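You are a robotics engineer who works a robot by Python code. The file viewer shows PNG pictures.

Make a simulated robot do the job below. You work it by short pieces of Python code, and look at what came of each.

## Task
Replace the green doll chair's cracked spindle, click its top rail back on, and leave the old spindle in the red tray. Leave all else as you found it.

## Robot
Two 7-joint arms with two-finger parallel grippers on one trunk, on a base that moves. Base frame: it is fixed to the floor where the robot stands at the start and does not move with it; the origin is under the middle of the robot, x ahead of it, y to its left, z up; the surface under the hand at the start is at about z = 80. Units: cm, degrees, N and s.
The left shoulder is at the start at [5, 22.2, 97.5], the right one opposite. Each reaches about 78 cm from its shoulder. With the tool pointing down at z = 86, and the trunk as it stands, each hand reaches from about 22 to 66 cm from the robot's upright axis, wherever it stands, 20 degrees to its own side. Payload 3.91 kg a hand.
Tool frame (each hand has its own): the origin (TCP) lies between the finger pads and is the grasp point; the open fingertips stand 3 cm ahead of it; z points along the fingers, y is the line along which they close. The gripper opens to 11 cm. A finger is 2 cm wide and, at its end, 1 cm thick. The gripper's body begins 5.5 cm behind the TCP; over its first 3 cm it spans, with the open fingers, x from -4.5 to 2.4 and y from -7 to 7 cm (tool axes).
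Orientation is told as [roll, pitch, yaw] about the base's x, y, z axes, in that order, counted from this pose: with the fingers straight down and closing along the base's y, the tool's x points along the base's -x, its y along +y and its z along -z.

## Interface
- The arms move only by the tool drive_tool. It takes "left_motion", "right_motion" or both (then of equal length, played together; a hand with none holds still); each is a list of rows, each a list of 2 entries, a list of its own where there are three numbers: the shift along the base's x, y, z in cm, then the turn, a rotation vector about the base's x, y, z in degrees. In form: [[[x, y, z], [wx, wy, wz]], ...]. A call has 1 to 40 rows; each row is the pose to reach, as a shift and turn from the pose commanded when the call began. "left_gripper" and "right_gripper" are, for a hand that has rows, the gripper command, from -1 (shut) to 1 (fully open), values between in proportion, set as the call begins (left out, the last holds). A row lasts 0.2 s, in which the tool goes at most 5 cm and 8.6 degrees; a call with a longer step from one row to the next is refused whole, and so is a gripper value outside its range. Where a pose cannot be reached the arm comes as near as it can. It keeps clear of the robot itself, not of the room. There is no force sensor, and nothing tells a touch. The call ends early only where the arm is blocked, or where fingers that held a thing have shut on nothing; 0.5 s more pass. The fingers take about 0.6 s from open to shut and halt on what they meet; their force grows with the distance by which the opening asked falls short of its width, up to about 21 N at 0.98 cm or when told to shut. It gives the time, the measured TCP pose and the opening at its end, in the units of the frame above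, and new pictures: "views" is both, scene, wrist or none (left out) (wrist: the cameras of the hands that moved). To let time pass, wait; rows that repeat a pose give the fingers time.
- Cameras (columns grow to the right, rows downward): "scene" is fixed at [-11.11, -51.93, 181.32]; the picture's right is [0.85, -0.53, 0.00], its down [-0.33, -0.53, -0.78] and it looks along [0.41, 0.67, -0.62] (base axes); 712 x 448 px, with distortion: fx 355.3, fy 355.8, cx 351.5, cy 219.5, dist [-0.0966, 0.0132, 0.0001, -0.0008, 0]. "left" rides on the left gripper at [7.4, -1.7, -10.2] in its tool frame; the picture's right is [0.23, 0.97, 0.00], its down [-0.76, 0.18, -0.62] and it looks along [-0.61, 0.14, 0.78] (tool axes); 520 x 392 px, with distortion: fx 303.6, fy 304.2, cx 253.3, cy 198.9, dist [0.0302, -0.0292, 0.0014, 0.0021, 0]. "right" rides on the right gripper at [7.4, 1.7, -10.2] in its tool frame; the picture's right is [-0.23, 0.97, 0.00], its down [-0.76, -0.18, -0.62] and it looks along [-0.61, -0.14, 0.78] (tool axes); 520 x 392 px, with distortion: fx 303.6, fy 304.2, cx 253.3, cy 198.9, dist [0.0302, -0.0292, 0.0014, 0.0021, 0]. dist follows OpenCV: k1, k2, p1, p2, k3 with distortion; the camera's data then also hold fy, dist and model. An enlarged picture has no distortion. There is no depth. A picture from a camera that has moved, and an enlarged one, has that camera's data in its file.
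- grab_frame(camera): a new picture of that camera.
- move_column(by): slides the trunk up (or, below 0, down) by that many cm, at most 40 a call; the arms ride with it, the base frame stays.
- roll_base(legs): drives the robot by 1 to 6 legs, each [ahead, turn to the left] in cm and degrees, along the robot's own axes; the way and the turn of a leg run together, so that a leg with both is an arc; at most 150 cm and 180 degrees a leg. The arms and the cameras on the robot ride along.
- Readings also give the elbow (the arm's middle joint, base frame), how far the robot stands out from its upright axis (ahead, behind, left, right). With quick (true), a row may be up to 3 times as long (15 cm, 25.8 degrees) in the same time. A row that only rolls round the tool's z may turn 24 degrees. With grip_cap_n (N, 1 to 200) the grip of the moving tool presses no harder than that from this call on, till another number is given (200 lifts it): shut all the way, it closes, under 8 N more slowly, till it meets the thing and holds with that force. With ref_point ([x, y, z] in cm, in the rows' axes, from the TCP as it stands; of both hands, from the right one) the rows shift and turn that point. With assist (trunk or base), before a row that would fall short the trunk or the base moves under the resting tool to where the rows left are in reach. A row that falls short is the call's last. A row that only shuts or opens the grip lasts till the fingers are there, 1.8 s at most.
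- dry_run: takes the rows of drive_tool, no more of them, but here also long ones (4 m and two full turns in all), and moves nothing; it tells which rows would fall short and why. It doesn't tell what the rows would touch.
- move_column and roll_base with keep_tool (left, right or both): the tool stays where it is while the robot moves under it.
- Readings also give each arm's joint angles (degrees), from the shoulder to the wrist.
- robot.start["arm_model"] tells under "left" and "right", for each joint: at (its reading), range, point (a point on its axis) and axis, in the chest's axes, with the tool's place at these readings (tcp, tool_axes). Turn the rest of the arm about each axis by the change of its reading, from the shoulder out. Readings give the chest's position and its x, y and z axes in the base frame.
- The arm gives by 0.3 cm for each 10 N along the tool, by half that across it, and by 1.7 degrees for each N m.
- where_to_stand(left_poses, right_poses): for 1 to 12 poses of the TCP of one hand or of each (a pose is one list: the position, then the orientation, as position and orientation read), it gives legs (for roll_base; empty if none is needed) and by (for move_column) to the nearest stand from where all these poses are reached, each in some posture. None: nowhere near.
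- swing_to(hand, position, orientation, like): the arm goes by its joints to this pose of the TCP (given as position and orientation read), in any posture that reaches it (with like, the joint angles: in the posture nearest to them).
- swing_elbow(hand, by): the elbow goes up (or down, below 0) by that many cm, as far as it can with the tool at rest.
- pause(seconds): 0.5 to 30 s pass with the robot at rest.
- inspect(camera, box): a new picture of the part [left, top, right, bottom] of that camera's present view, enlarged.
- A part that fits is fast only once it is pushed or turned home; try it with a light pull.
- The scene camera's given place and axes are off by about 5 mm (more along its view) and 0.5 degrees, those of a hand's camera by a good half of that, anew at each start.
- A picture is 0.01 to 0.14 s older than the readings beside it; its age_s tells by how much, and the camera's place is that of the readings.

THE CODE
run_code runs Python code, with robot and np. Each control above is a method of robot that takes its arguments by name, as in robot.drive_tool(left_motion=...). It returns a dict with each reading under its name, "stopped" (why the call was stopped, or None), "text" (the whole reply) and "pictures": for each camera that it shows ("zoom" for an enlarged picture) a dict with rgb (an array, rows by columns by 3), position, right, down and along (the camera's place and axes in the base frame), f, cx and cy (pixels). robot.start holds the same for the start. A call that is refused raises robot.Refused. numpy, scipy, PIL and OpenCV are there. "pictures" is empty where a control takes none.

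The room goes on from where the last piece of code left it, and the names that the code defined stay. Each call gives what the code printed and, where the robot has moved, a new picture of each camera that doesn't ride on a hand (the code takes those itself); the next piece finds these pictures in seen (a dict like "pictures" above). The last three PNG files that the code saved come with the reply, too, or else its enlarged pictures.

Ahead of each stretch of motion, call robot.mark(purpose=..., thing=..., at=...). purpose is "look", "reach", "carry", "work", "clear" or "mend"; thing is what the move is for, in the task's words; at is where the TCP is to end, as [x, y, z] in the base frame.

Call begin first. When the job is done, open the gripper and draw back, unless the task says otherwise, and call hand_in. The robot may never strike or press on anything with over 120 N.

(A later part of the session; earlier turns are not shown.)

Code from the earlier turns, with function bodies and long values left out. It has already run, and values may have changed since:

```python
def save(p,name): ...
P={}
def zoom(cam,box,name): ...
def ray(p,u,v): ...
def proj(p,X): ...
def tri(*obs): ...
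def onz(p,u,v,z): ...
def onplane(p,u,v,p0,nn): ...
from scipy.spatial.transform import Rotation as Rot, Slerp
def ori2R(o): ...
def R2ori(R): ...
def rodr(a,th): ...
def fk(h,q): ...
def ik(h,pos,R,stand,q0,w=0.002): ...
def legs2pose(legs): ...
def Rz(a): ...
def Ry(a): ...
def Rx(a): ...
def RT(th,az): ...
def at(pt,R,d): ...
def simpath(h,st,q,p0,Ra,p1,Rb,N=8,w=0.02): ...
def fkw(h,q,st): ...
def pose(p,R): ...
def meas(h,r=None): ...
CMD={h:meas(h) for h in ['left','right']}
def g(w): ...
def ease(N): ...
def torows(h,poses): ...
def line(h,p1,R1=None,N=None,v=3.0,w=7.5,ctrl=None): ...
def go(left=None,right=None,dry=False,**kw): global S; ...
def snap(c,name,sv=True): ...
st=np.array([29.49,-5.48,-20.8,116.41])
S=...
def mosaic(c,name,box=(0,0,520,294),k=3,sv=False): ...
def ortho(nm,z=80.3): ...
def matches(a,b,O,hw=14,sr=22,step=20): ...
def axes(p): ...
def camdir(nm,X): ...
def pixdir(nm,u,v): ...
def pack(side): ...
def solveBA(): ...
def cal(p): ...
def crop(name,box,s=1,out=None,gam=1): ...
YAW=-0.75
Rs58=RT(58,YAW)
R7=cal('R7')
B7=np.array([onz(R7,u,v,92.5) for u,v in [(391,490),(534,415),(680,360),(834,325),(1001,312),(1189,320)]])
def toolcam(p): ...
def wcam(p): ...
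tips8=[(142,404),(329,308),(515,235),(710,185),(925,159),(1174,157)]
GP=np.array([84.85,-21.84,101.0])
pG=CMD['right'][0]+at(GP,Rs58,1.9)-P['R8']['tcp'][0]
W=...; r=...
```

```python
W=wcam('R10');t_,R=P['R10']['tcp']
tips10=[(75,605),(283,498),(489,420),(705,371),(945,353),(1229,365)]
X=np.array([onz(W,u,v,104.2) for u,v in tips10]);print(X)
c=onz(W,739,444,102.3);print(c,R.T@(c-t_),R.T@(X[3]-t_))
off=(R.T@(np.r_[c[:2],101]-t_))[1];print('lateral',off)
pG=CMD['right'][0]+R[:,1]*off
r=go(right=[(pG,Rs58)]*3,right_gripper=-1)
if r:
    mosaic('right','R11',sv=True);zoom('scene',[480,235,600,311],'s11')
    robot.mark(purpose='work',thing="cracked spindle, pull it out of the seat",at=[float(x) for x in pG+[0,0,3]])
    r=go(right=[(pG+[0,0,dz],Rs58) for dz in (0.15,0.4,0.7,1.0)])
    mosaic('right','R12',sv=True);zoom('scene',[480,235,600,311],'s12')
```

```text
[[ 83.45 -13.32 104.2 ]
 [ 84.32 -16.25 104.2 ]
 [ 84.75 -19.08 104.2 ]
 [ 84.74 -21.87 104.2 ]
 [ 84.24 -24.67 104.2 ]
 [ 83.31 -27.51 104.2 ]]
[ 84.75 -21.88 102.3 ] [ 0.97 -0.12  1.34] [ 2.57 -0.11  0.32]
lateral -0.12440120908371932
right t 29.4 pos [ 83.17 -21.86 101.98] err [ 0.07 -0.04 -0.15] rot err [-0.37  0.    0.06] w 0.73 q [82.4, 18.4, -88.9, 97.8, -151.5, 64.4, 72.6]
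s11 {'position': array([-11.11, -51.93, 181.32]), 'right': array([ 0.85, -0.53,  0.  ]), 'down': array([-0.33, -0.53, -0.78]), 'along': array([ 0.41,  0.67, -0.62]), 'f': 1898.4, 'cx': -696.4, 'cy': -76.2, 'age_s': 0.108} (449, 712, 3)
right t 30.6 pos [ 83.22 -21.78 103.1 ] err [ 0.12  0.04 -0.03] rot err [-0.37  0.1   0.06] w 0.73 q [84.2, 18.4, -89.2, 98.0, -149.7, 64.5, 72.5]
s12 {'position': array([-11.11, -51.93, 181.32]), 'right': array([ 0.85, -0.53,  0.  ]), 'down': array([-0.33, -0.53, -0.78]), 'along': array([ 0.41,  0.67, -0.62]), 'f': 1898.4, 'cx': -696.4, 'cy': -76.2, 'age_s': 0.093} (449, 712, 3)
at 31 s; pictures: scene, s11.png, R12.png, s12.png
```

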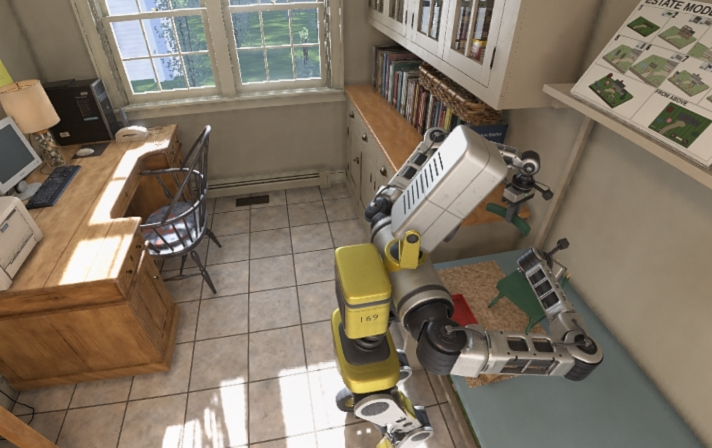

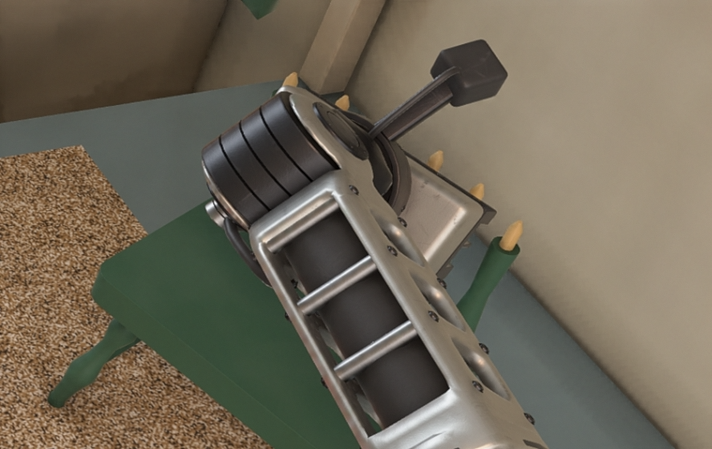

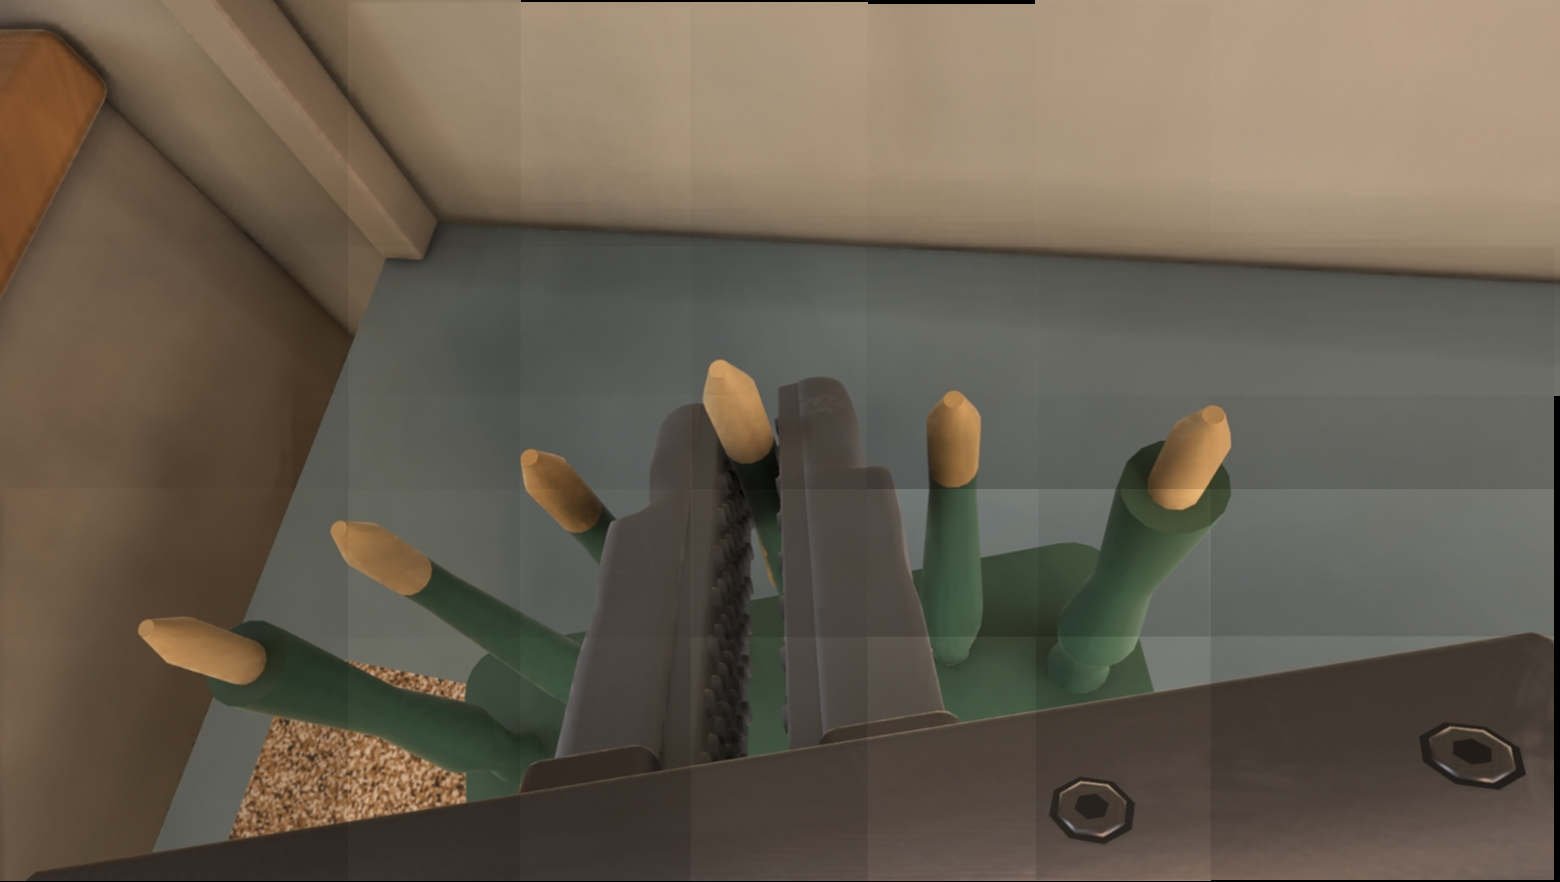

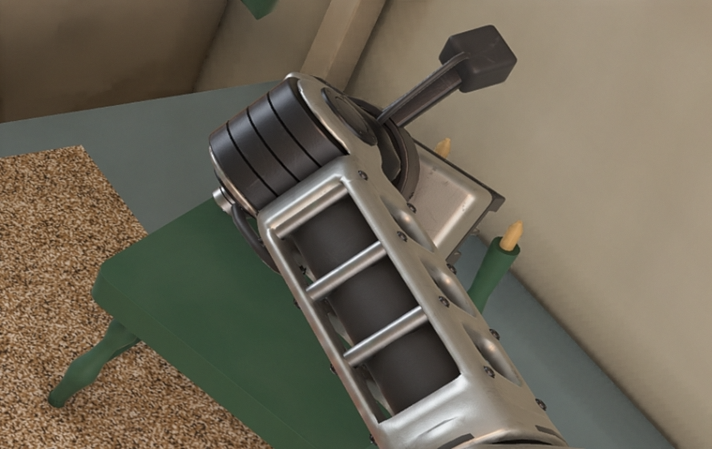

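```python
OLD=dict(cmd=pG.copy(),meas=P['R11']['tcp'])
crop('L2',(980,170,1560,680),s=1.5)
c1=tri((cal('r_all'),224,61),(cal('l_all'),21,44),(cal('l2'),499,119));print(c1)
c2=tri((cal('r_all'),189,199),(cal('l_all'),3,160),(cal('l2'),447,73));print(c2)
c3=tri((cal('r_all'),479,103),(cal('l_all'),288,174),(cal('l2'),389,207));print(c3)
c4=tri((cal('l_all'),237,274),(cal('s1_chair'),48,231));print(c4)
print('new tip',tri((cal('r_block'),278,360),(cal('s_block'),368,118)),'hole',tri((cal('r_block'),265,173),(cal('s_block'),314,236)))
print(onz(cal('r_block'),265,173,83.0),onz(cal('r_block'),145,60,80.06),onz(cal('r_block'),142,92,83.0),onz(cal('r_block'),356,28,80.06),onz(cal('r_block'),362,59,83.0))
```

```text
(array([ 49.59, -17.7 ,  82.53]), [0.51, 0.47, 0.12])
(array([ 59.83, -21.39,  82.3 ]), [0.24, 0.41, 0.24])
(array([56.1 ,  0.16, 82.19]), [0.47, 0.44, 0.08])
(array([66.89, -3.83, 82.1 ]), [0.1, 0.1])
new tip (array([ 53.95, -27.78,  94.5 ]), [0.08, 0.08]) hole (array([ 54.06, -27.8 ,  82.81]), [0.02, 0.02])
[ 53.97 -27.79  83.  ] [ 49.77 -31.48  80.06] [ 49.7  -31.44  83.  ] [ 50.38 -23.45  80.06] [ 50.3  -23.49  83.  ]
at 31 s; pictures: L2_c.png
```

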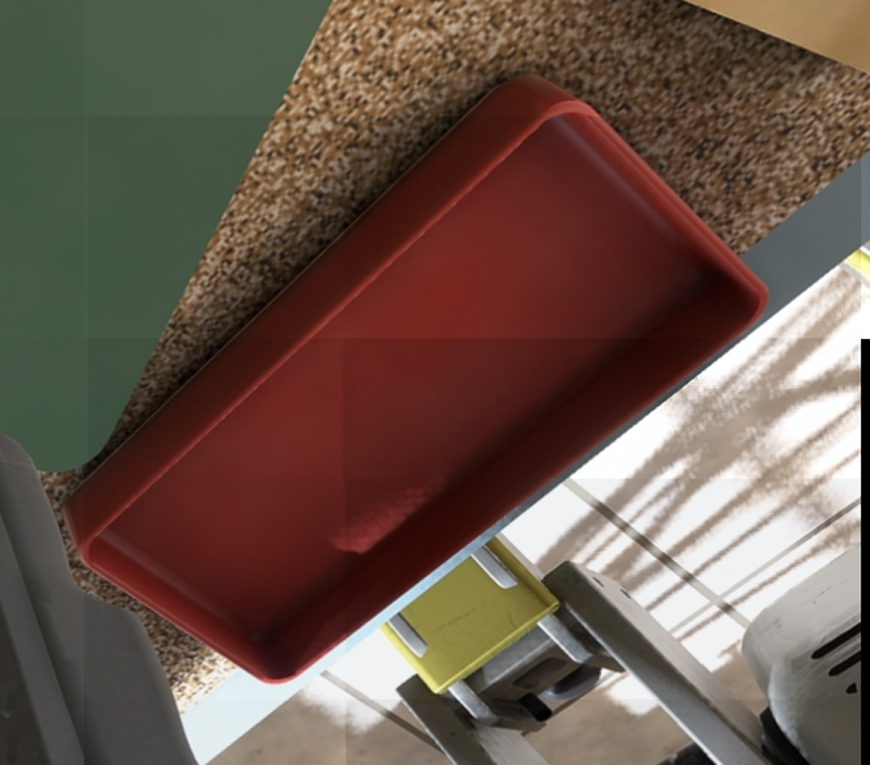

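```python
from scipy.interpolate import CubicSpline
def bez(C,s):
    c=[np.array(x,float) for x in C]
    while len(c)>1: c=[a*(1-s)+b*s for a,b in zip(c[:-1],c[1:])]
    return c[0]
def timed(fn,v=3.5,w=8.0,ramp=(2,3)):
    ss=np.linspace(0,1,201);ps=[fn(s) for s in ss]
    d=[max(np.linalg.norm(b[0]-a[0])/v,np.degrees(Rot.from_matrix(b[1]@a[1].T).magnitude())/w)+1e-9 for a,b in zip(ps[:-1],ps[1:])]
    cs=np.r_[0,np.cumsum(d)];N=int(np.ceil(cs[-1]+(ramp[0]+ramp[1])/2))
    sp=np.ones(N)
    for i in range(ramp[0]): sp[i]=min(sp[i],(i+1)/(ramp[0]+1))
    for i in range(ramp[1]): sp[-1-i]=min(sp[-1-i],(i+1)/(ramp[1]+1))
    return [fn(float(np.interp(x,cs,ss))) for x in np.cumsum(sp)/sp.sum()*cs[-1]]
def sm(s,a,b): x=np.clip((s-a)/(b-a),0,1);return x*x*(3-2*x)
def slerp(Ra,Rb,s): return Rot.from_rotvec(Rot.from_matrix(Rb@Ra.T).as_rotvec()*s).as_matrix()@Ra
U=Rs58.T@[0,0,1.];GPt=np.array([0,0,1.9])
Rtray=RT(-25,58);gTray=np.array([59.7,-8.0,82.25])
g0=pG+[0,0,3.6]+Rs58@GPt
def fn(s):
    R=slerp(Rs58,Rtray,sm(s,0.06,0.97));gp=bez([g0,g0+[-5,0,2],[68,-14,103],[60,-8.5,94],gTray+[0,0,3.5]],s);return at(gp,R,1.9),R
path=[(pG+[0,0,dz],Rs58) for dz in (1.5,2.2,3.0,3.6)]+timed(fn)
def report(path,h='right'):
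    q=np.array(S[h+'_joint angles'])
    for p,R in path:
        q,e,m,pts=ik(h,p,R,st,q,0.02);gp=p+R@GPt
        print(gp.round(1),'low',(gp-10.7*R@U).round(1),'cam',(p+R@[7.4,1.7,-11]).round(),'wr',pts[5].round(),'el',pts[3].round(),q.round(),round(e,1))
report(path);go(right=path,dry=True)
```

```text
[ 84.7 -21.8 102.6] low [ 84.7 -21.8  91.9] cam [ 78. -23. 116.] wr [ 67. -22. 114.] el [ 50. -45. 114.] [  85.   18.  -89.   98. -149.   65.   73.] 0.0
[ 84.7 -21.8 103.3] low [ 84.7 -21.8  92.6] cam [ 78. -23. 116.] wr [ 67. -22. 114.] el [ 50. -45. 114.] [  86.   19.  -89.   99. -148.   65.   72.] 0.0
[ 84.7 -21.8 104.1] low [ 84.7 -21.8  93.4] cam [ 78. -23. 117.] wr [ 67. -22. 115.] el [ 51. -45. 115.] [  87.   19.  -88.   99. -147.   65.   72.] 0.0
[ 84.7 -21.8 104.7] low [ 84.7 -21.8  94. ] cam [ 78. -23. 118.] wr [ 67. -22. 116.] el [ 51. -45. 115.] [  87.   19.  -88.   99. -146.   66.   72.] 0.0
[ 83.6 -21.7 105. ] low [ 83.6 -21.7  94.3] cam [ 77. -23. 118.] wr [ 66. -21. 116.] el [ 50. -46. 115.] [  88.   19.  -88.  101. -146.   67.   73.] 0.0
[ 81.4 -21.1 105.2] low [ 81.2 -21.2  94.5] cam [ 75. -23. 118.] wr [ 64. -21. 117.] el [ 50. -46. 116.] [  89.   21.  -88.  106. -144.   70.   73.] 0.0
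[ 78.5 -19.8 104.8] low [ 77.2 -20.6  94.2] cam [ 73. -21. 119.] wr [ 62. -20. 118.] el [ 50. -46. 117.] [  91.   21.  -88.  110. -137.   74.   70.] 0.0
[ 76.2 -18.7 104.1] low [ 73.9 -20.1  93.8] cam [ 72. -19. 119.] wr [ 61. -19. 119.] el [ 50. -46. 118.] [  93.   20.  -88.  111. -129.   77.   65.] 0.0
[ 74.2 -17.6 103.4] low [ 71.  -19.8  93.4] cam [ 72. -18. 118.] wr [ 61. -18. 120.] el [ 51. -45. 119.] [  95.   18.  -88.  111. -122.   79.   60.] 0.0
[ 72.5 -16.5 102.5] low [ 68.4 -19.6  93.1] cam [ 72. -16. 117.] wr [ 61. -17. 120.] el [ 51. -44. 119.] [  96.   16.  -88.  110. -115.   81.   56.] 0.0
[ 70.8 -15.5 101.6] low [ 66.  -19.4  92.8] cam [ 72. -14. 116.] wr [ 61. -16. 120.] el [ 52. -43. 120.] [  96.   13.  -89.  109. -109.   84.   51.] 0.0
[ 69.2 -14.6 100.6] low [ 63.9 -19.2  92.6] cam [ 71. -12. 115.] wr [ 62. -14. 120.] el [ 53. -41. 120.] [  96.   10.  -89.  106. -104.   86.   47.] 0.0
[ 67.7 -13.6  99.4] low [ 61.9 -19.   92.3] cam [ 71. -10. 114.] wr [ 62. -12. 120.] el [ 53. -40. 120.] [ 96.   7. -90. 104. -99.  89.  42.] 0.0
[ 66.3 -12.7  98.2] low [ 60.2 -18.9  92. ] cam [ 71.  -8. 112.] wr [ 63. -11. 119.] el [ 54. -38. 119.] [ 96.   3. -91. 100. -95.  91.  38.] 0.0
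[ 64.9 -11.7  96.8] low [ 58.6 -18.7  91.6] cam [ 71.  -6. 109.] wr [ 63.  -9. 117.] el [ 55. -36. 119.] [ 95.  -1. -93.  97. -91.  94.  34.] 0.0
[ 63.5 -10.8  95.2] low [ 57.2 -18.4  91.1] cam [ 70.  -4. 107.] wr [ 64.  -7. 116.] el [ 55. -34. 118.] [ 94.  -5. -95.  93. -88.  96.  30.] 0.0
[62.2 -9.9 93.2] low [ 56.  -18.1  90.2] cam [ 69.  -2. 104.] wr [ 64.  -4. 113.] el [ 56. -32. 117.] [ 92. -10. -97.  88. -85.  98.  26.] 0.0
[60.8 -8.9 90.6] low [ 54.9 -17.6  88.6] cam [ 68.  -0. 100.] wr [ 65.  -2. 110.] el [ 56. -29. 115.] [  89.  -15. -101.   82.  -84.  100.   21.] 0.0
[60.  -8.3 88.2] low [ 54.4 -17.3  86.8] cam [68.  1. 97.] wr [ 65.  -1. 107.] el [ 56. -28. 114.] [  86.  -18. -104.   79.  -84.  100.   18.] 0.0
[59.8 -8.1 86.6] low [ 54.1 -17.1  85.3] cam [68.  1. 95.] wr [ 64.  -1. 106.] el [ 56. -27. 113.] [  84.  -19. -106.   77.  -85.   99.   18.] 0.0
[59.7 -8.  85.8] low [ 54.1 -17.   84.4] cam [68.  1. 94.] wr [ 64.  -1. 105.] el [ 56. -27. 113.] [  83.  -19. -107.   77.  -86.   98.   18.] 0.0
DRY: every row is in reach
at 31 s; pictures: scene
```

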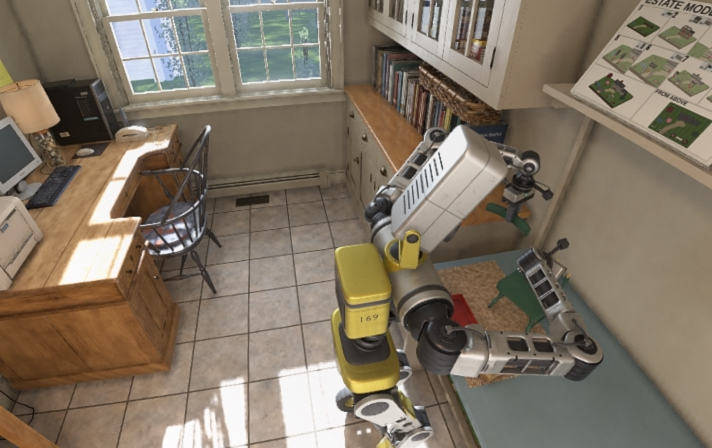

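```python
def fn(s):
    R=slerp(Rs58,Rtray,sm(s,0.06,0.97));gp=bez([g0,g0+[-4,0,3.2],[68,-14,104.5],[60,-8.5,94],gTray+[0,0,2.6]],s);return at(gp,R,1.9),R
path=[(pG+[0,0,dz],Rs58) for dz in (1.5,2.2,2.9,3.6)]+timed(fn)
d=robot.dry_run(right_motion=torows('right',path+[(at(gTray,Rtray,1.9),Rtray)]))['text'];print(d)
if 'every row' in d:
    robot.mark(purpose='carry',thing="old cracked spindle, to the red tray",at=[float(x) for x in at(gTray,Rtray,1.9)])
    r=go(right=path)
    mosaic('right','R13',sv=True);mosaic('left','L13',box=(260,0,520,200),sv=True);zoom('scene',[490,230,610,306],'s13')
```

```text
every row is in reach
right t 35.2 pos [60.25 -7.26 86.6 ] err [0.12 0.06 0.03] rot err [-0.05 -0.08  0.04] w 0.72 q [79.1, -18.5, -105.0, 75.7, -90.1, 100.3, 17.4]
s13 {'position': array([-11.11, -51.93, 181.32]), 'right': array([ 0.85, -0.53,  0.  ]), 'down': array([-0.33, -0.53, -0.78]), 'along': array([ 0.41,  0.67, -0.62]), 'f': 1882.3, 'cx': -745.9, 'cy': -47.2, 'age_s': 0.097} (449, 712, 3)
at 35 s; pictures: scene, R13.png, L13.png, s13.png
```

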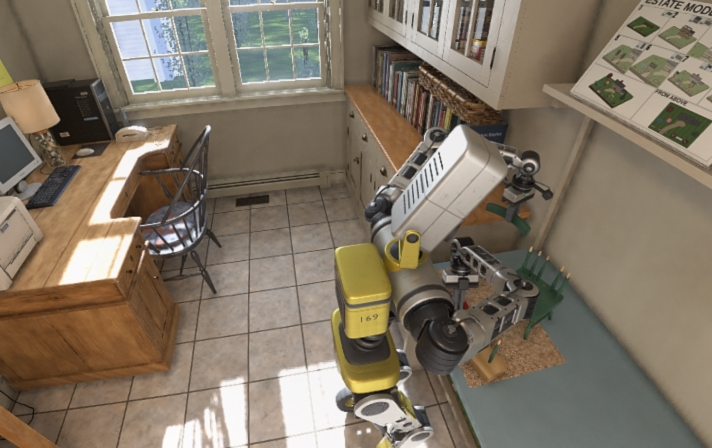

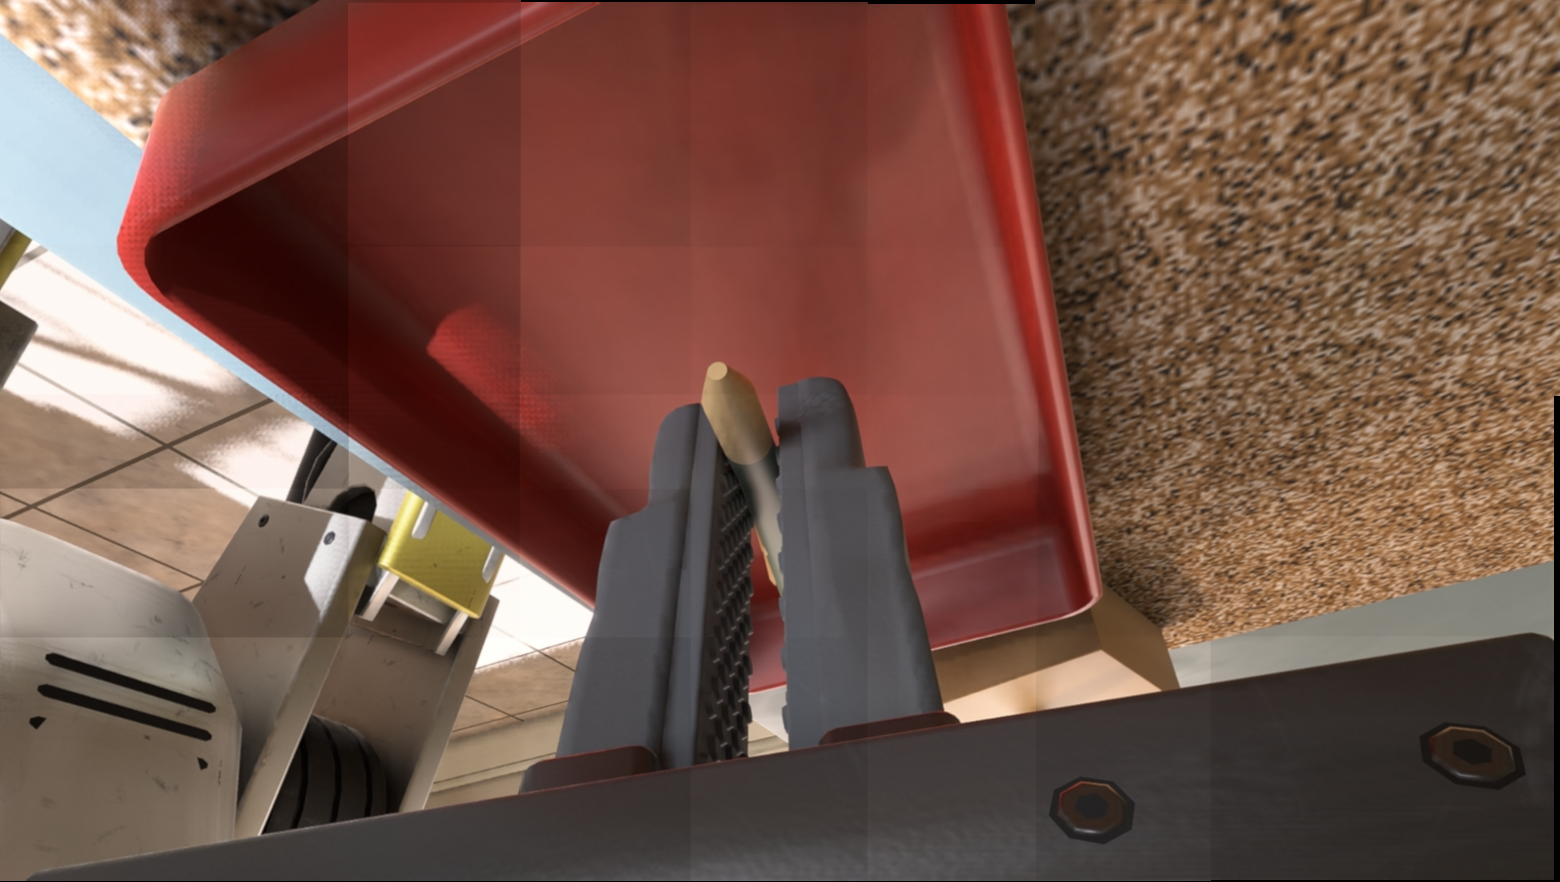

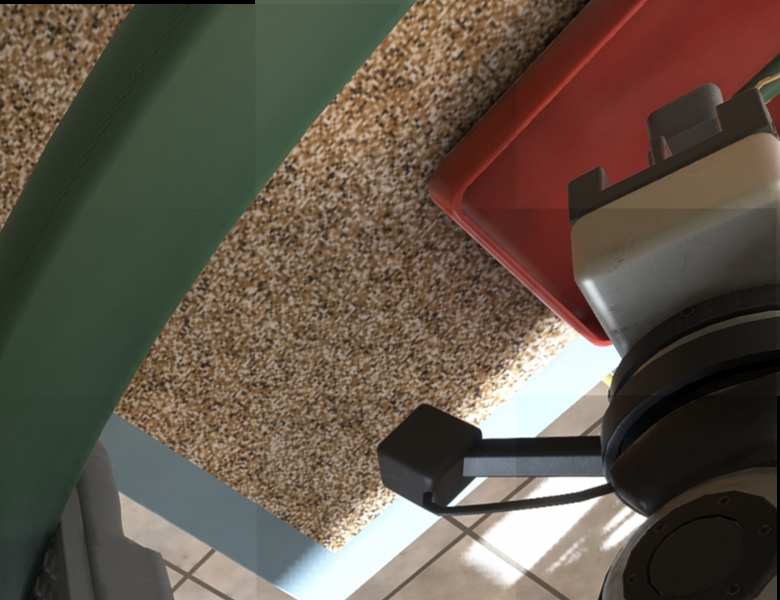

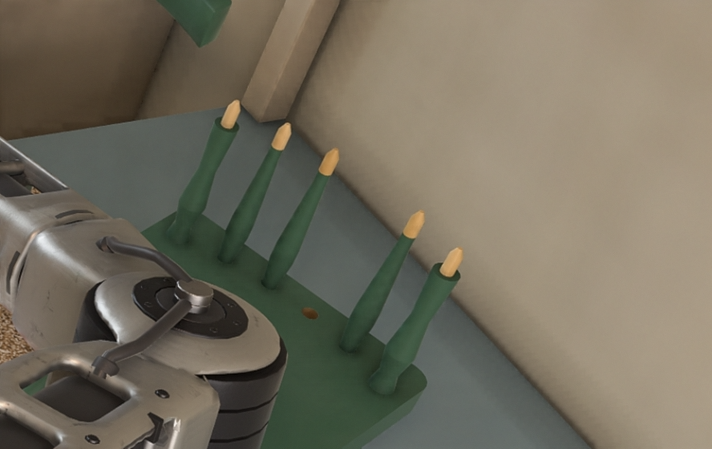

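```python
gT=gTray+[0,0.4,-0.05]
r=go(right=line('right',at(gT,Rtray,1.9),N=4))
if r:
    robot.mark(purpose='clear',thing="old cracked spindle, let go in the red tray",at=[float(x) for x in at(gT,Rtray,1.9)+[0,0,4]])
    p=CMD['right'][0]
    r=go(right=[(p+[0,0,dz],Rtray) for dz in (0,0,0.1,0.6,1.8,3.5)],right_gripper=g(3.6))
    mosaic('right','R14',sv=True);zoom('scene',[435,320,555,396],'s14')
```

```text
right t 36.2 pos [60.11 -6.9  83.97] err [-0.02  0.02  0.05] rot err [-0.13 -0.02  0.04] w 0.72 q [76.2, -19.9, -107.7, 72.2, -91.9, 98.1, 16.2]
right t 38.1 pos [60.23 -6.98 87.51] err [ 0.1  -0.06  0.09] rot err [-0.  0.  0.] w 3.62 q [80.2, -18.9, -104.0, 75.8, -89.1, 101.2, 17.7]
s14 {'position': array([-11.11, -51.93, 181.32]), 'right': array([ 0.85, -0.53,  0.  ]), 'down': array([-0.33, -0.53, -0.78]), 'along': array([ 0.41,  0.67, -0.62]), 'f': 1869.9, 'cx': -435.7, 'cy': -535.7, 'age_s': 0.083} (449, 712, 3)
at 38 s; pictures: scene, R14.png, s14.png
```

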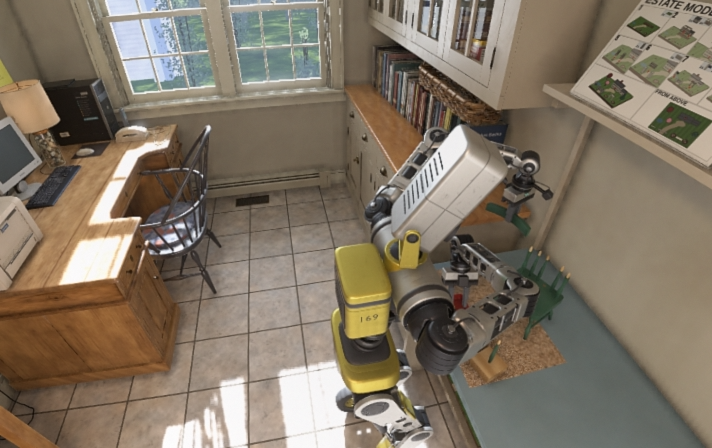

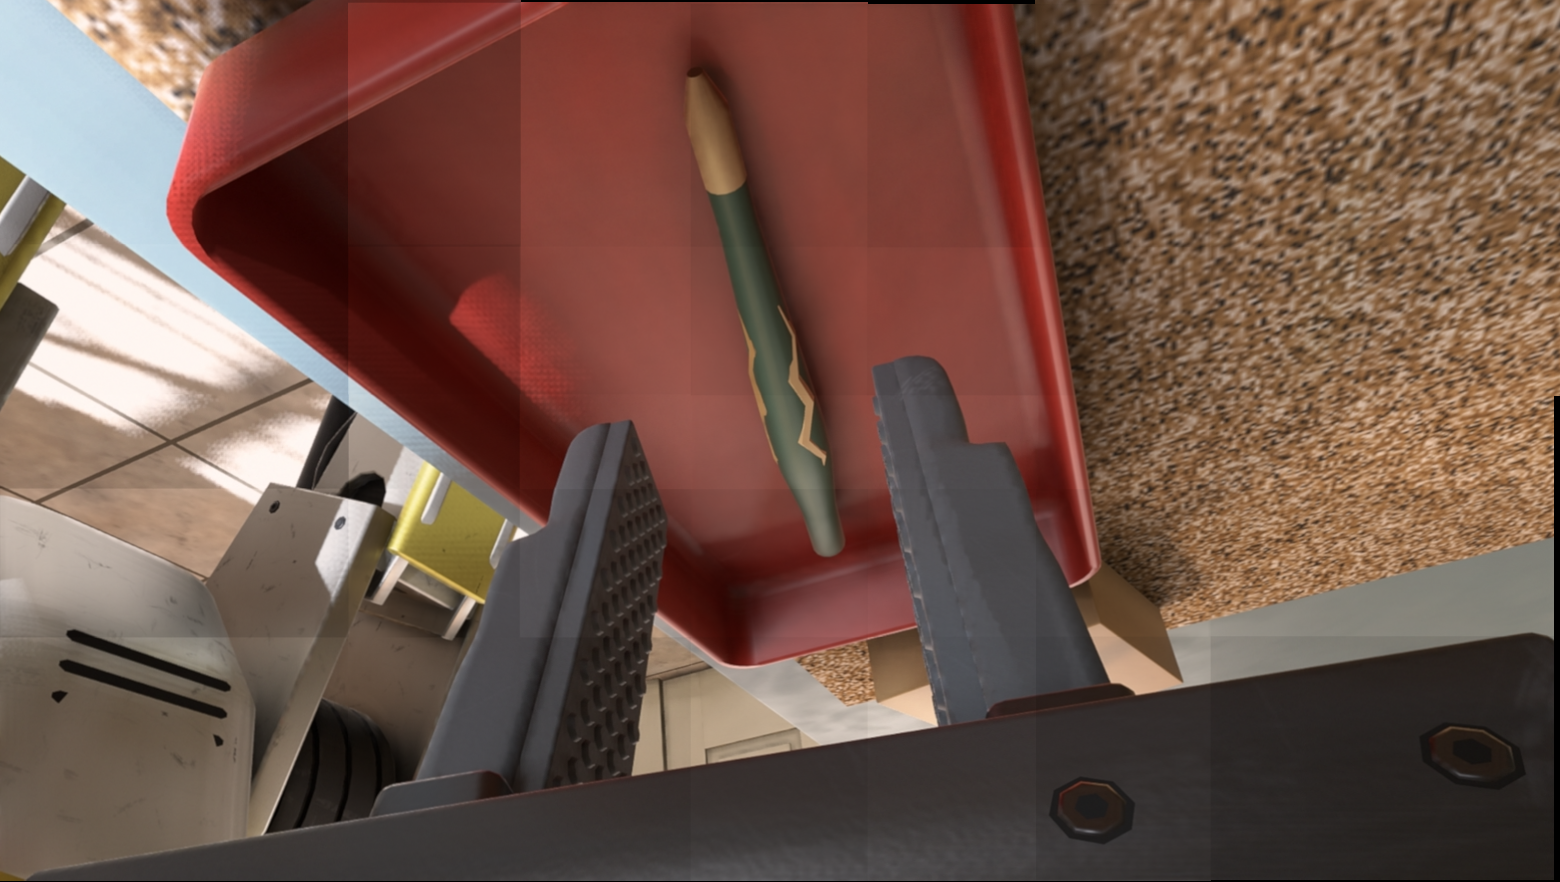

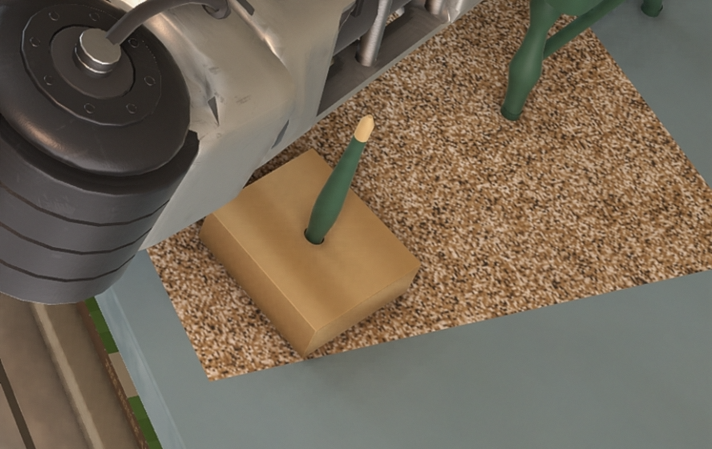

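```python
p=zoom('right',[232,140,319,206],'foot');p['cam']='right';p['tcp']=meas('right')
W=wcam('R14');a=onz(W,695,73,80.85);b=onz(W,829,544,81.2);print(a,b,np.linalg.norm(a-b),np.linalg.norm(b-W['position']),(b-W['position'])@W['along'])
crop('s13',(280,290,340,335),s=10,gam=0.7);crop('R7',(780,280,890,370),s=6,gam=0.6)
print((B7[3]-R7['position'])@R7['along'])
```

```text
foot {'position': array([67.5 ,  1.39, 93.72]), 'right': array([ 0.72, -0.69,  0.1 ]), 'down': array([-0.38, -0.27,  0.89]), 'along': array([-0.58, -0.67, -0.45]), 'f': 1803.6, 'cx': 128.5, 'cy': 349.2, 'age_s': 0.111} (392, 520, 3)
[61.67 -5.03 80.85] [ 54.42 -16.47  81.2 ] 13.553494975634546 25.010131177900746 24.89705928227651
16.059815139334216
at 38 s; pictures: foot.png, s13_c.png, R7_c.png
```

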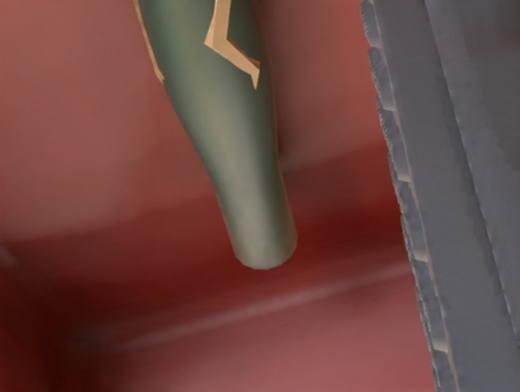

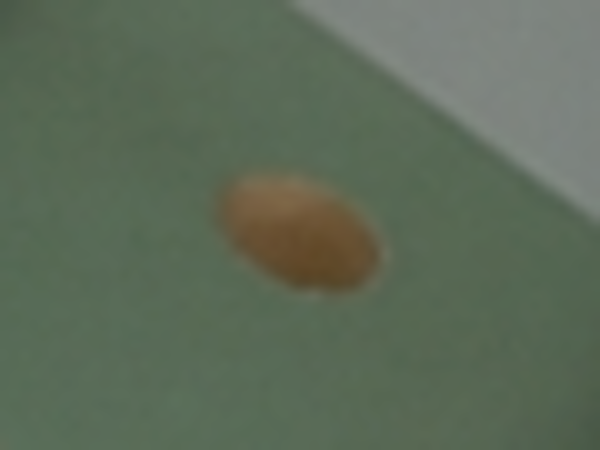

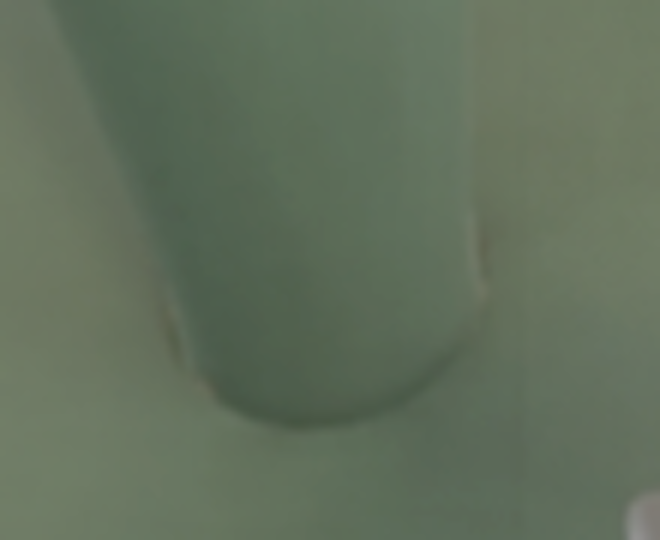

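```python
AZ=62;Rb=RT(58,AZ);NS=np.array([54.0,-27.8,91.45]);fw=Rz(AZ)@[1,0,0]
ga=CMD['right'][0]+Rtray@GPt;gb=NS-2.5*fw+[0,0,5.5]
def fn(s):
    R=slerp(Rtray,Rb,sm(s,0.02,1.0)*0.6+0.4*s);gp=bez([ga,ga+[0,-1,11],[58,-22,103],gb+[0,0,3],gb],s);return at(gp,R,1.9),R
path=timed(fn)
report(path)
print(robot.dry_run(right_motion=torows('right',path+[(at(NS,Rb,1.9),Rb),(at(NS+[0,0,4],Rb,1.9),Rb),(at([66,-25,106],RT(58,35),1.9),RT(58,35)),(pG+[0,0,4],Rs58),(pG,Rs58)]))['text'])
```

```text
[59.7 -7.7 86.8] low [ 54.1 -16.7  85.3] cam [68.  2. 95.] wr [ 64.  -0. 106.] el [ 56. -27. 112.] [  81.  -18. -103.   78.  -88.  101.   18.] 0.0
[59.6 -8.3 88.8] low [ 54.1 -17.2  87. ] cam [67.  1. 98.] wr [ 64.  -2. 108.] el [ 56. -29. 113.] [  84.  -15. -101.   83.  -87.  101.   20.] 0.0
[59.5 -9.6 91.6] low [ 54.  -18.5  89. ] cam [ 67.  -1. 102.] wr [ 63.  -4. 112.] el [ 56. -32. 115.] [ 87.  -9. -97.  91. -86. 100.  22.] 0.0
[ 59.1 -11.5  94. ] low [ 53.9 -20.1  90.3] cam [ 66.  -4. 105.] wr [ 61.  -8. 114.] el [ 55. -36. 116.] [ 90.  -1. -94. 100. -86.  97.  23.] 0.0
[ 58.7 -13.8  96. ] low [ 53.7 -21.9  91.2] cam [ 65.  -7. 108.] wr [ 60. -12. 117.] el [ 53. -41. 117.] [ 91.   8. -90. 110. -86.  94.  22.] 0.0
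[ 58.1 -16.2  97.6] low [ 53.5 -23.7  91.5] cam [ 63. -11. 111.] wr [ 58. -17. 118.] el [ 51. -45. 117.] [ 91.  18. -87. 118. -88.  90.  21.] 0.0
[ 57.5 -18.5  98.6] low [ 53.3 -25.3  91.5] cam [ 62. -15. 113.] wr [ 56. -22. 119.] el [ 47. -49. 117.] [ 90.  28. -84. 126. -89.  85.  17.] 0.0
[ 56.8 -20.7  99.3] low [ 53.2 -26.7  91.2] cam [ 60. -19. 114.] wr [ 54. -26. 119.] el [ 43. -53. 116.] [ 88.  39. -81. 131. -89.  80.  12.] 0.0
[ 56.  -22.8  99.7] low [ 53.  -27.9  90.8] cam [ 58. -23. 114.] wr [ 52. -31. 119.] el [ 38. -55. 115.] [ 85.  50. -79. 136. -88.  73.   4.] 0.0
[ 55.3 -24.9  99.8] low [ 52.9 -28.9  90.2] cam [ 57. -26. 115.] wr [ 50. -35. 117.] el [ 32. -57. 114.] [ 80.  61. -77. 138. -86.  65.  -6.] 0.0
[ 54.5 -26.7  99.6] low [ 52.8 -29.7  89.4] cam [ 55. -30. 114.] wr [ 48. -38. 116.] el [ 27. -58. 114.] [ 75.  71. -76. 139. -81.  56. -18.] 0.0
[ 53.7 -28.4  99. ] low [ 52.7 -30.2  88.5] cam [ 53. -33. 113.] wr [ 47. -42. 113.] el [ 22. -58. 114.] [ 70.  80. -77. 138. -72.  47. -35.] 0.0
[ 53.2 -29.4  98.3] low [ 52.7 -30.3  87.6] cam [ 52. -35. 112.] wr [ 45. -44. 111.] el [ 20. -57. 115.] [ 66.  85. -79. 136. -63.  41. -50.] 0.0
[ 52.9 -29.9  97.5] low [ 52.7 -30.2  86.8] cam [ 51. -37. 111.] wr [ 45. -45. 109.] el [ 19. -57. 115.] [ 63.  87. -80. 135. -55.  38. -61.] 0.0
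[ 52.8 -30.   97. ] low [ 52.8 -30.   86.2] cam [ 51. -37. 110.] wr [ 45. -46. 108.] el [ 19. -57. 115.] [ 61.  87. -81. 134. -52.  37. -67.] 0.0
every row is in reach
at 38 s; pictures: scene
```

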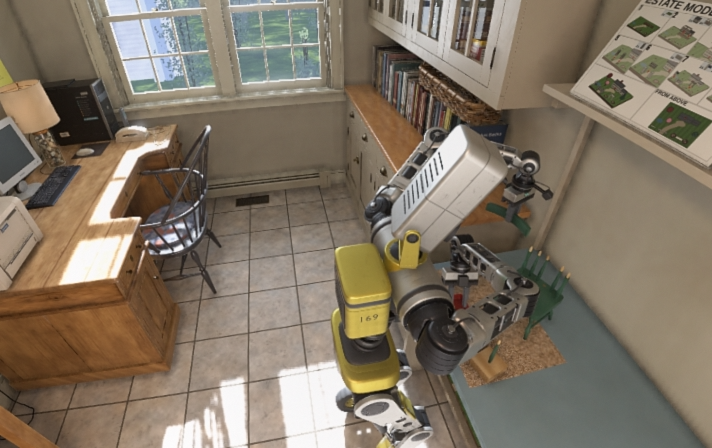

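```python
AZ=60;Rb=RT(58,AZ);fw=Rz(AZ)@[1,0,0];gb=NS-2.0*fw+[0,0,4.5]
path=timed(fn)
d=robot.dry_run(right_motion=torows('right',path+[(at(NS,Rb,1.9),Rb),(at(NS+[0,0,4],Rb,1.9),Rb),(at([66,-25,106],RT(58,35),1.9),RT(58,35)),(pG+[0,0,4],Rs58),(pG,Rs58)]))['text'];print(d)
if 'every row' in d:
    robot.mark(purpose='reach',thing="new spindle in the wooden block",at=[float(x) for x in at(NS,Rb,1.9)])
    r=go(right=path)
    mosaic('right','R15',sv=True);zoom('scene',[435,320,555,396],'s15');zoom('scene',[490,230,610,306],'s15b')
```

```text
every row is in reach
right t 41.5 pos [ 52.26 -30.92  96.83] err [ 0.07  0.01 -0.13] rot err [-0.17  0.1  -0.3 ] w 3.62 q [52.8, 86.0, -74.9, 134.3, -56.1, 33.4, -63.7]
s15 {'position': array([-11.11, -51.93, 181.32]), 'right': array([ 0.85, -0.53,  0.  ]), 'down': array([-0.33, -0.53, -0.78]), 'along': array([ 0.41,  0.67, -0.62]), 'f': 1869.9, 'cx': -435.7, 'cy': -535.7, 'age_s': 0.087} (449, 712, 3)
s15b {'position': array([-11.11, -51.93, 181.32]), 'right': array([ 0.85, -0.53,  0.  ]), 'down': array([-0.33, -0.53, -0.78]), 'along': array([ 0.41,  0.67, -0.62]), 'f': 1882.3, 'cx': -745.9, 'cy': -47.2, 'age_s': 0.087} (449, 712, 3)
at 42 s; pictures: scene, R15.png, s15.png, s15b.png
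```

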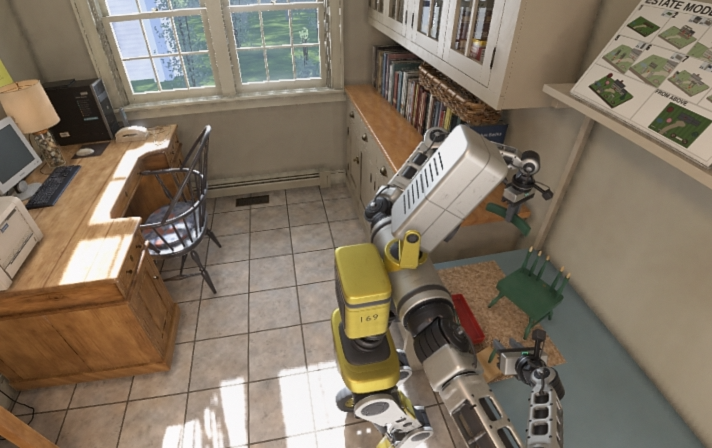

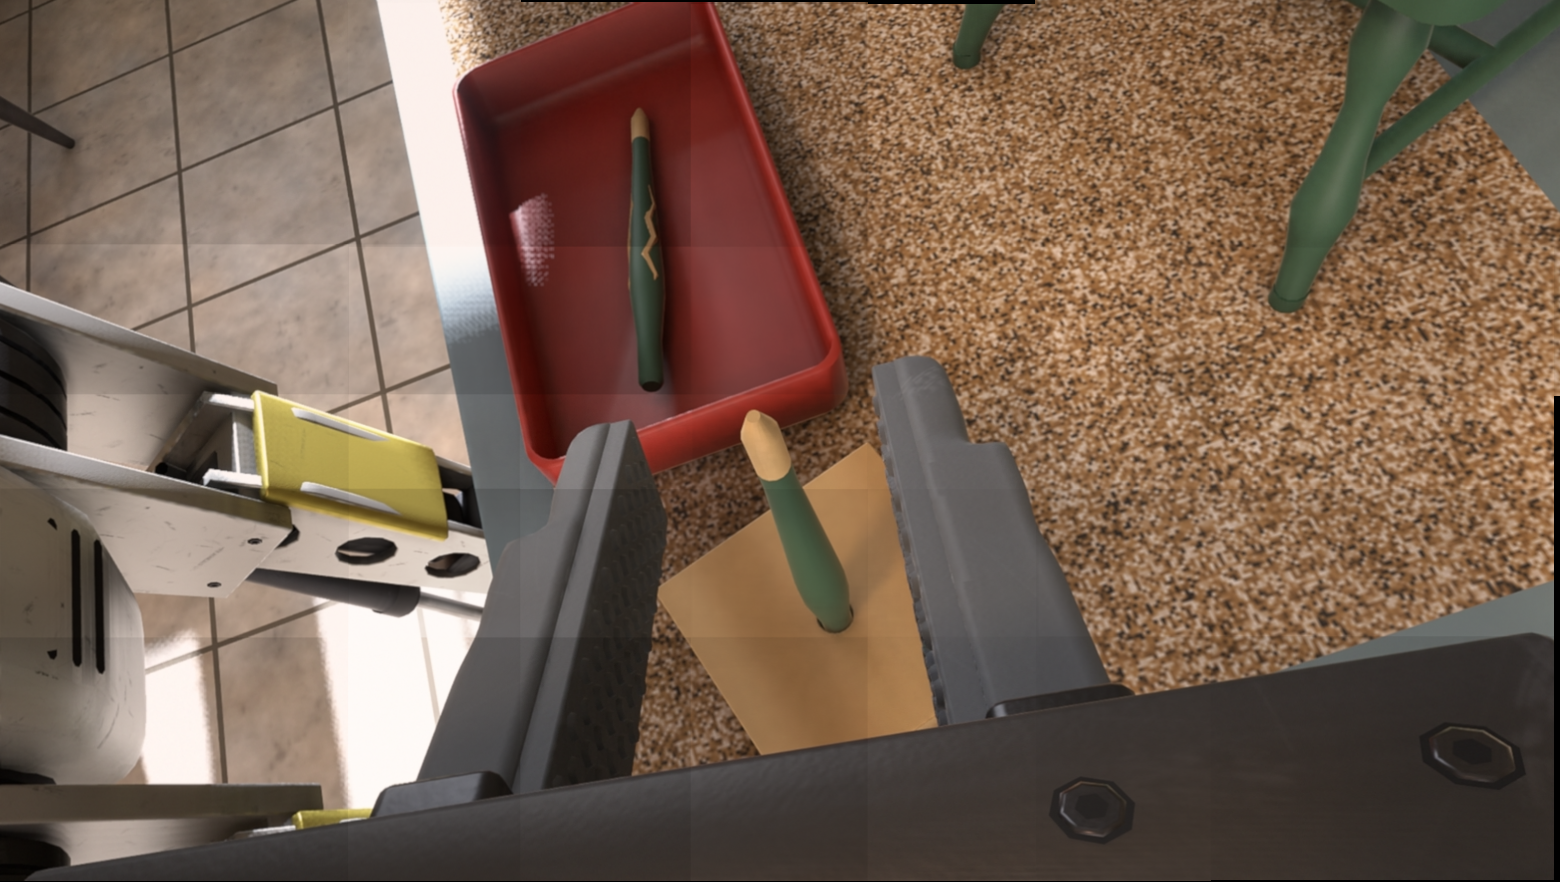

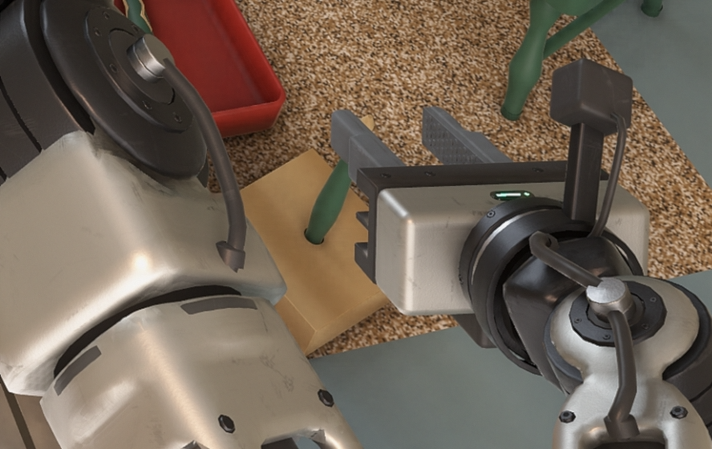

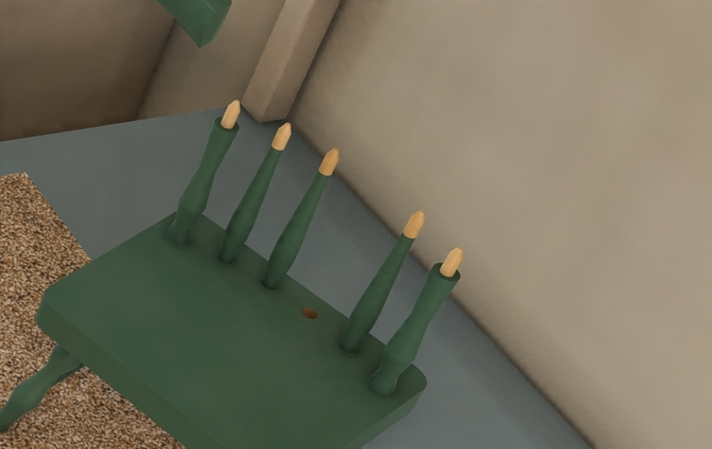

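```python
def hz(c,box,name):
    p=robot.inspect(camera=c,box=box)['pictures']['zoom'];p['cam']=c
    if c!='scene': p['tcp']=meas(c)
    P[name]=p;save(p,name+'.png');return p
hz('right',[174,90,261,156],'foot2');hz('right',[205,128,325,218],'n15')
W=wcam('R15');print(W['position'],cal('R15')['position'])
print('tip',tri((W,754,417),(cal('r_block'),278,360)),tri((W,754,417),(cal('s_block'),368,118)))
print('hole',tri((W,835,616),(cal('r_block'),265,173)),tri((W,835,616),(cal('s_block'),314,236)))
print(onz(W,835,616,83.0),[onz(W,754,417,z) for z in (94.3,94.5,94.7)])
```

```text
[ 51.3  -35.82 108.05] [ 51.29 -35.9  108.1 ]
tip (array([ 53.9 , -27.81,  94.6 ]), [0.07, 0.07]) (array([ 53.88, -27.78,  94.46]), [0.0, 0.0])
hole (array([ 53.86, -27.82,  83.11]), [0.06, 0.06]) (array([ 53.82, -27.88,  83.14]), [0.0, 0.0])
[ 53.83 -27.84  83.  ] [array([ 53.91, -27.69,  94.3 ]), array([ 53.87, -27.81,  94.5 ]), array([ 53.83, -27.92,  94.7 ])]
at 42 s; pictures: foot2.png, n15.png
```

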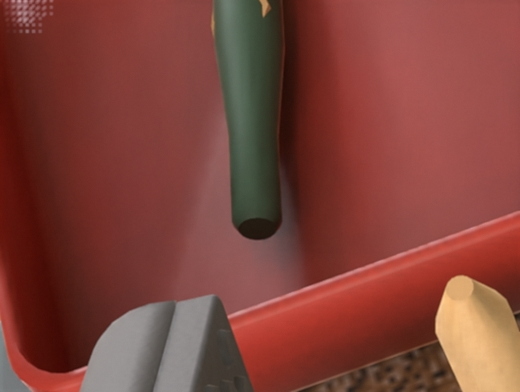

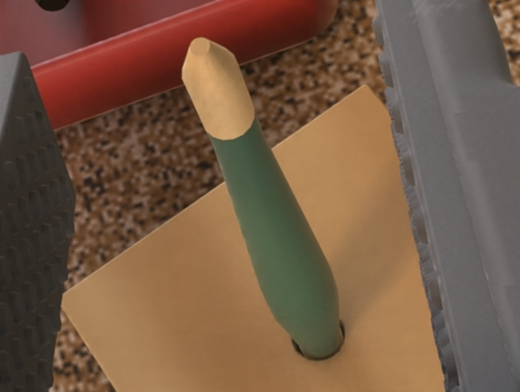

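```python
TIPt=np.array([2.57,0,0.32]);tipN=np.array([53.85,-27.83,94.55])
e=np.array([0.06,0.0,-0.08])
pN=tipN-Rb@TIPt-e
r=go(right=line('right',pN,Rb,N=5,ctrl=[pN+[0,0,2]-0.5*fw]),right_gripper=g(2.6))
mosaic('right','R16',sv=True);hz('scene',[435,320,555,396],'s16');hz('right',[200,110,345,219],'n16')
```

```text
right t 43.0 pos [ 53.16 -29.23  92.7 ] err [0.19 0.01 0.08] rot err [-0.12  0.19 -0.23] w 2.61 q [48.6, 79.5, -78.7, 131.5, -64.2, 27.9, -62.2]
at 43 s; pictures: scene, R16.png, s16.png, n16.png
```

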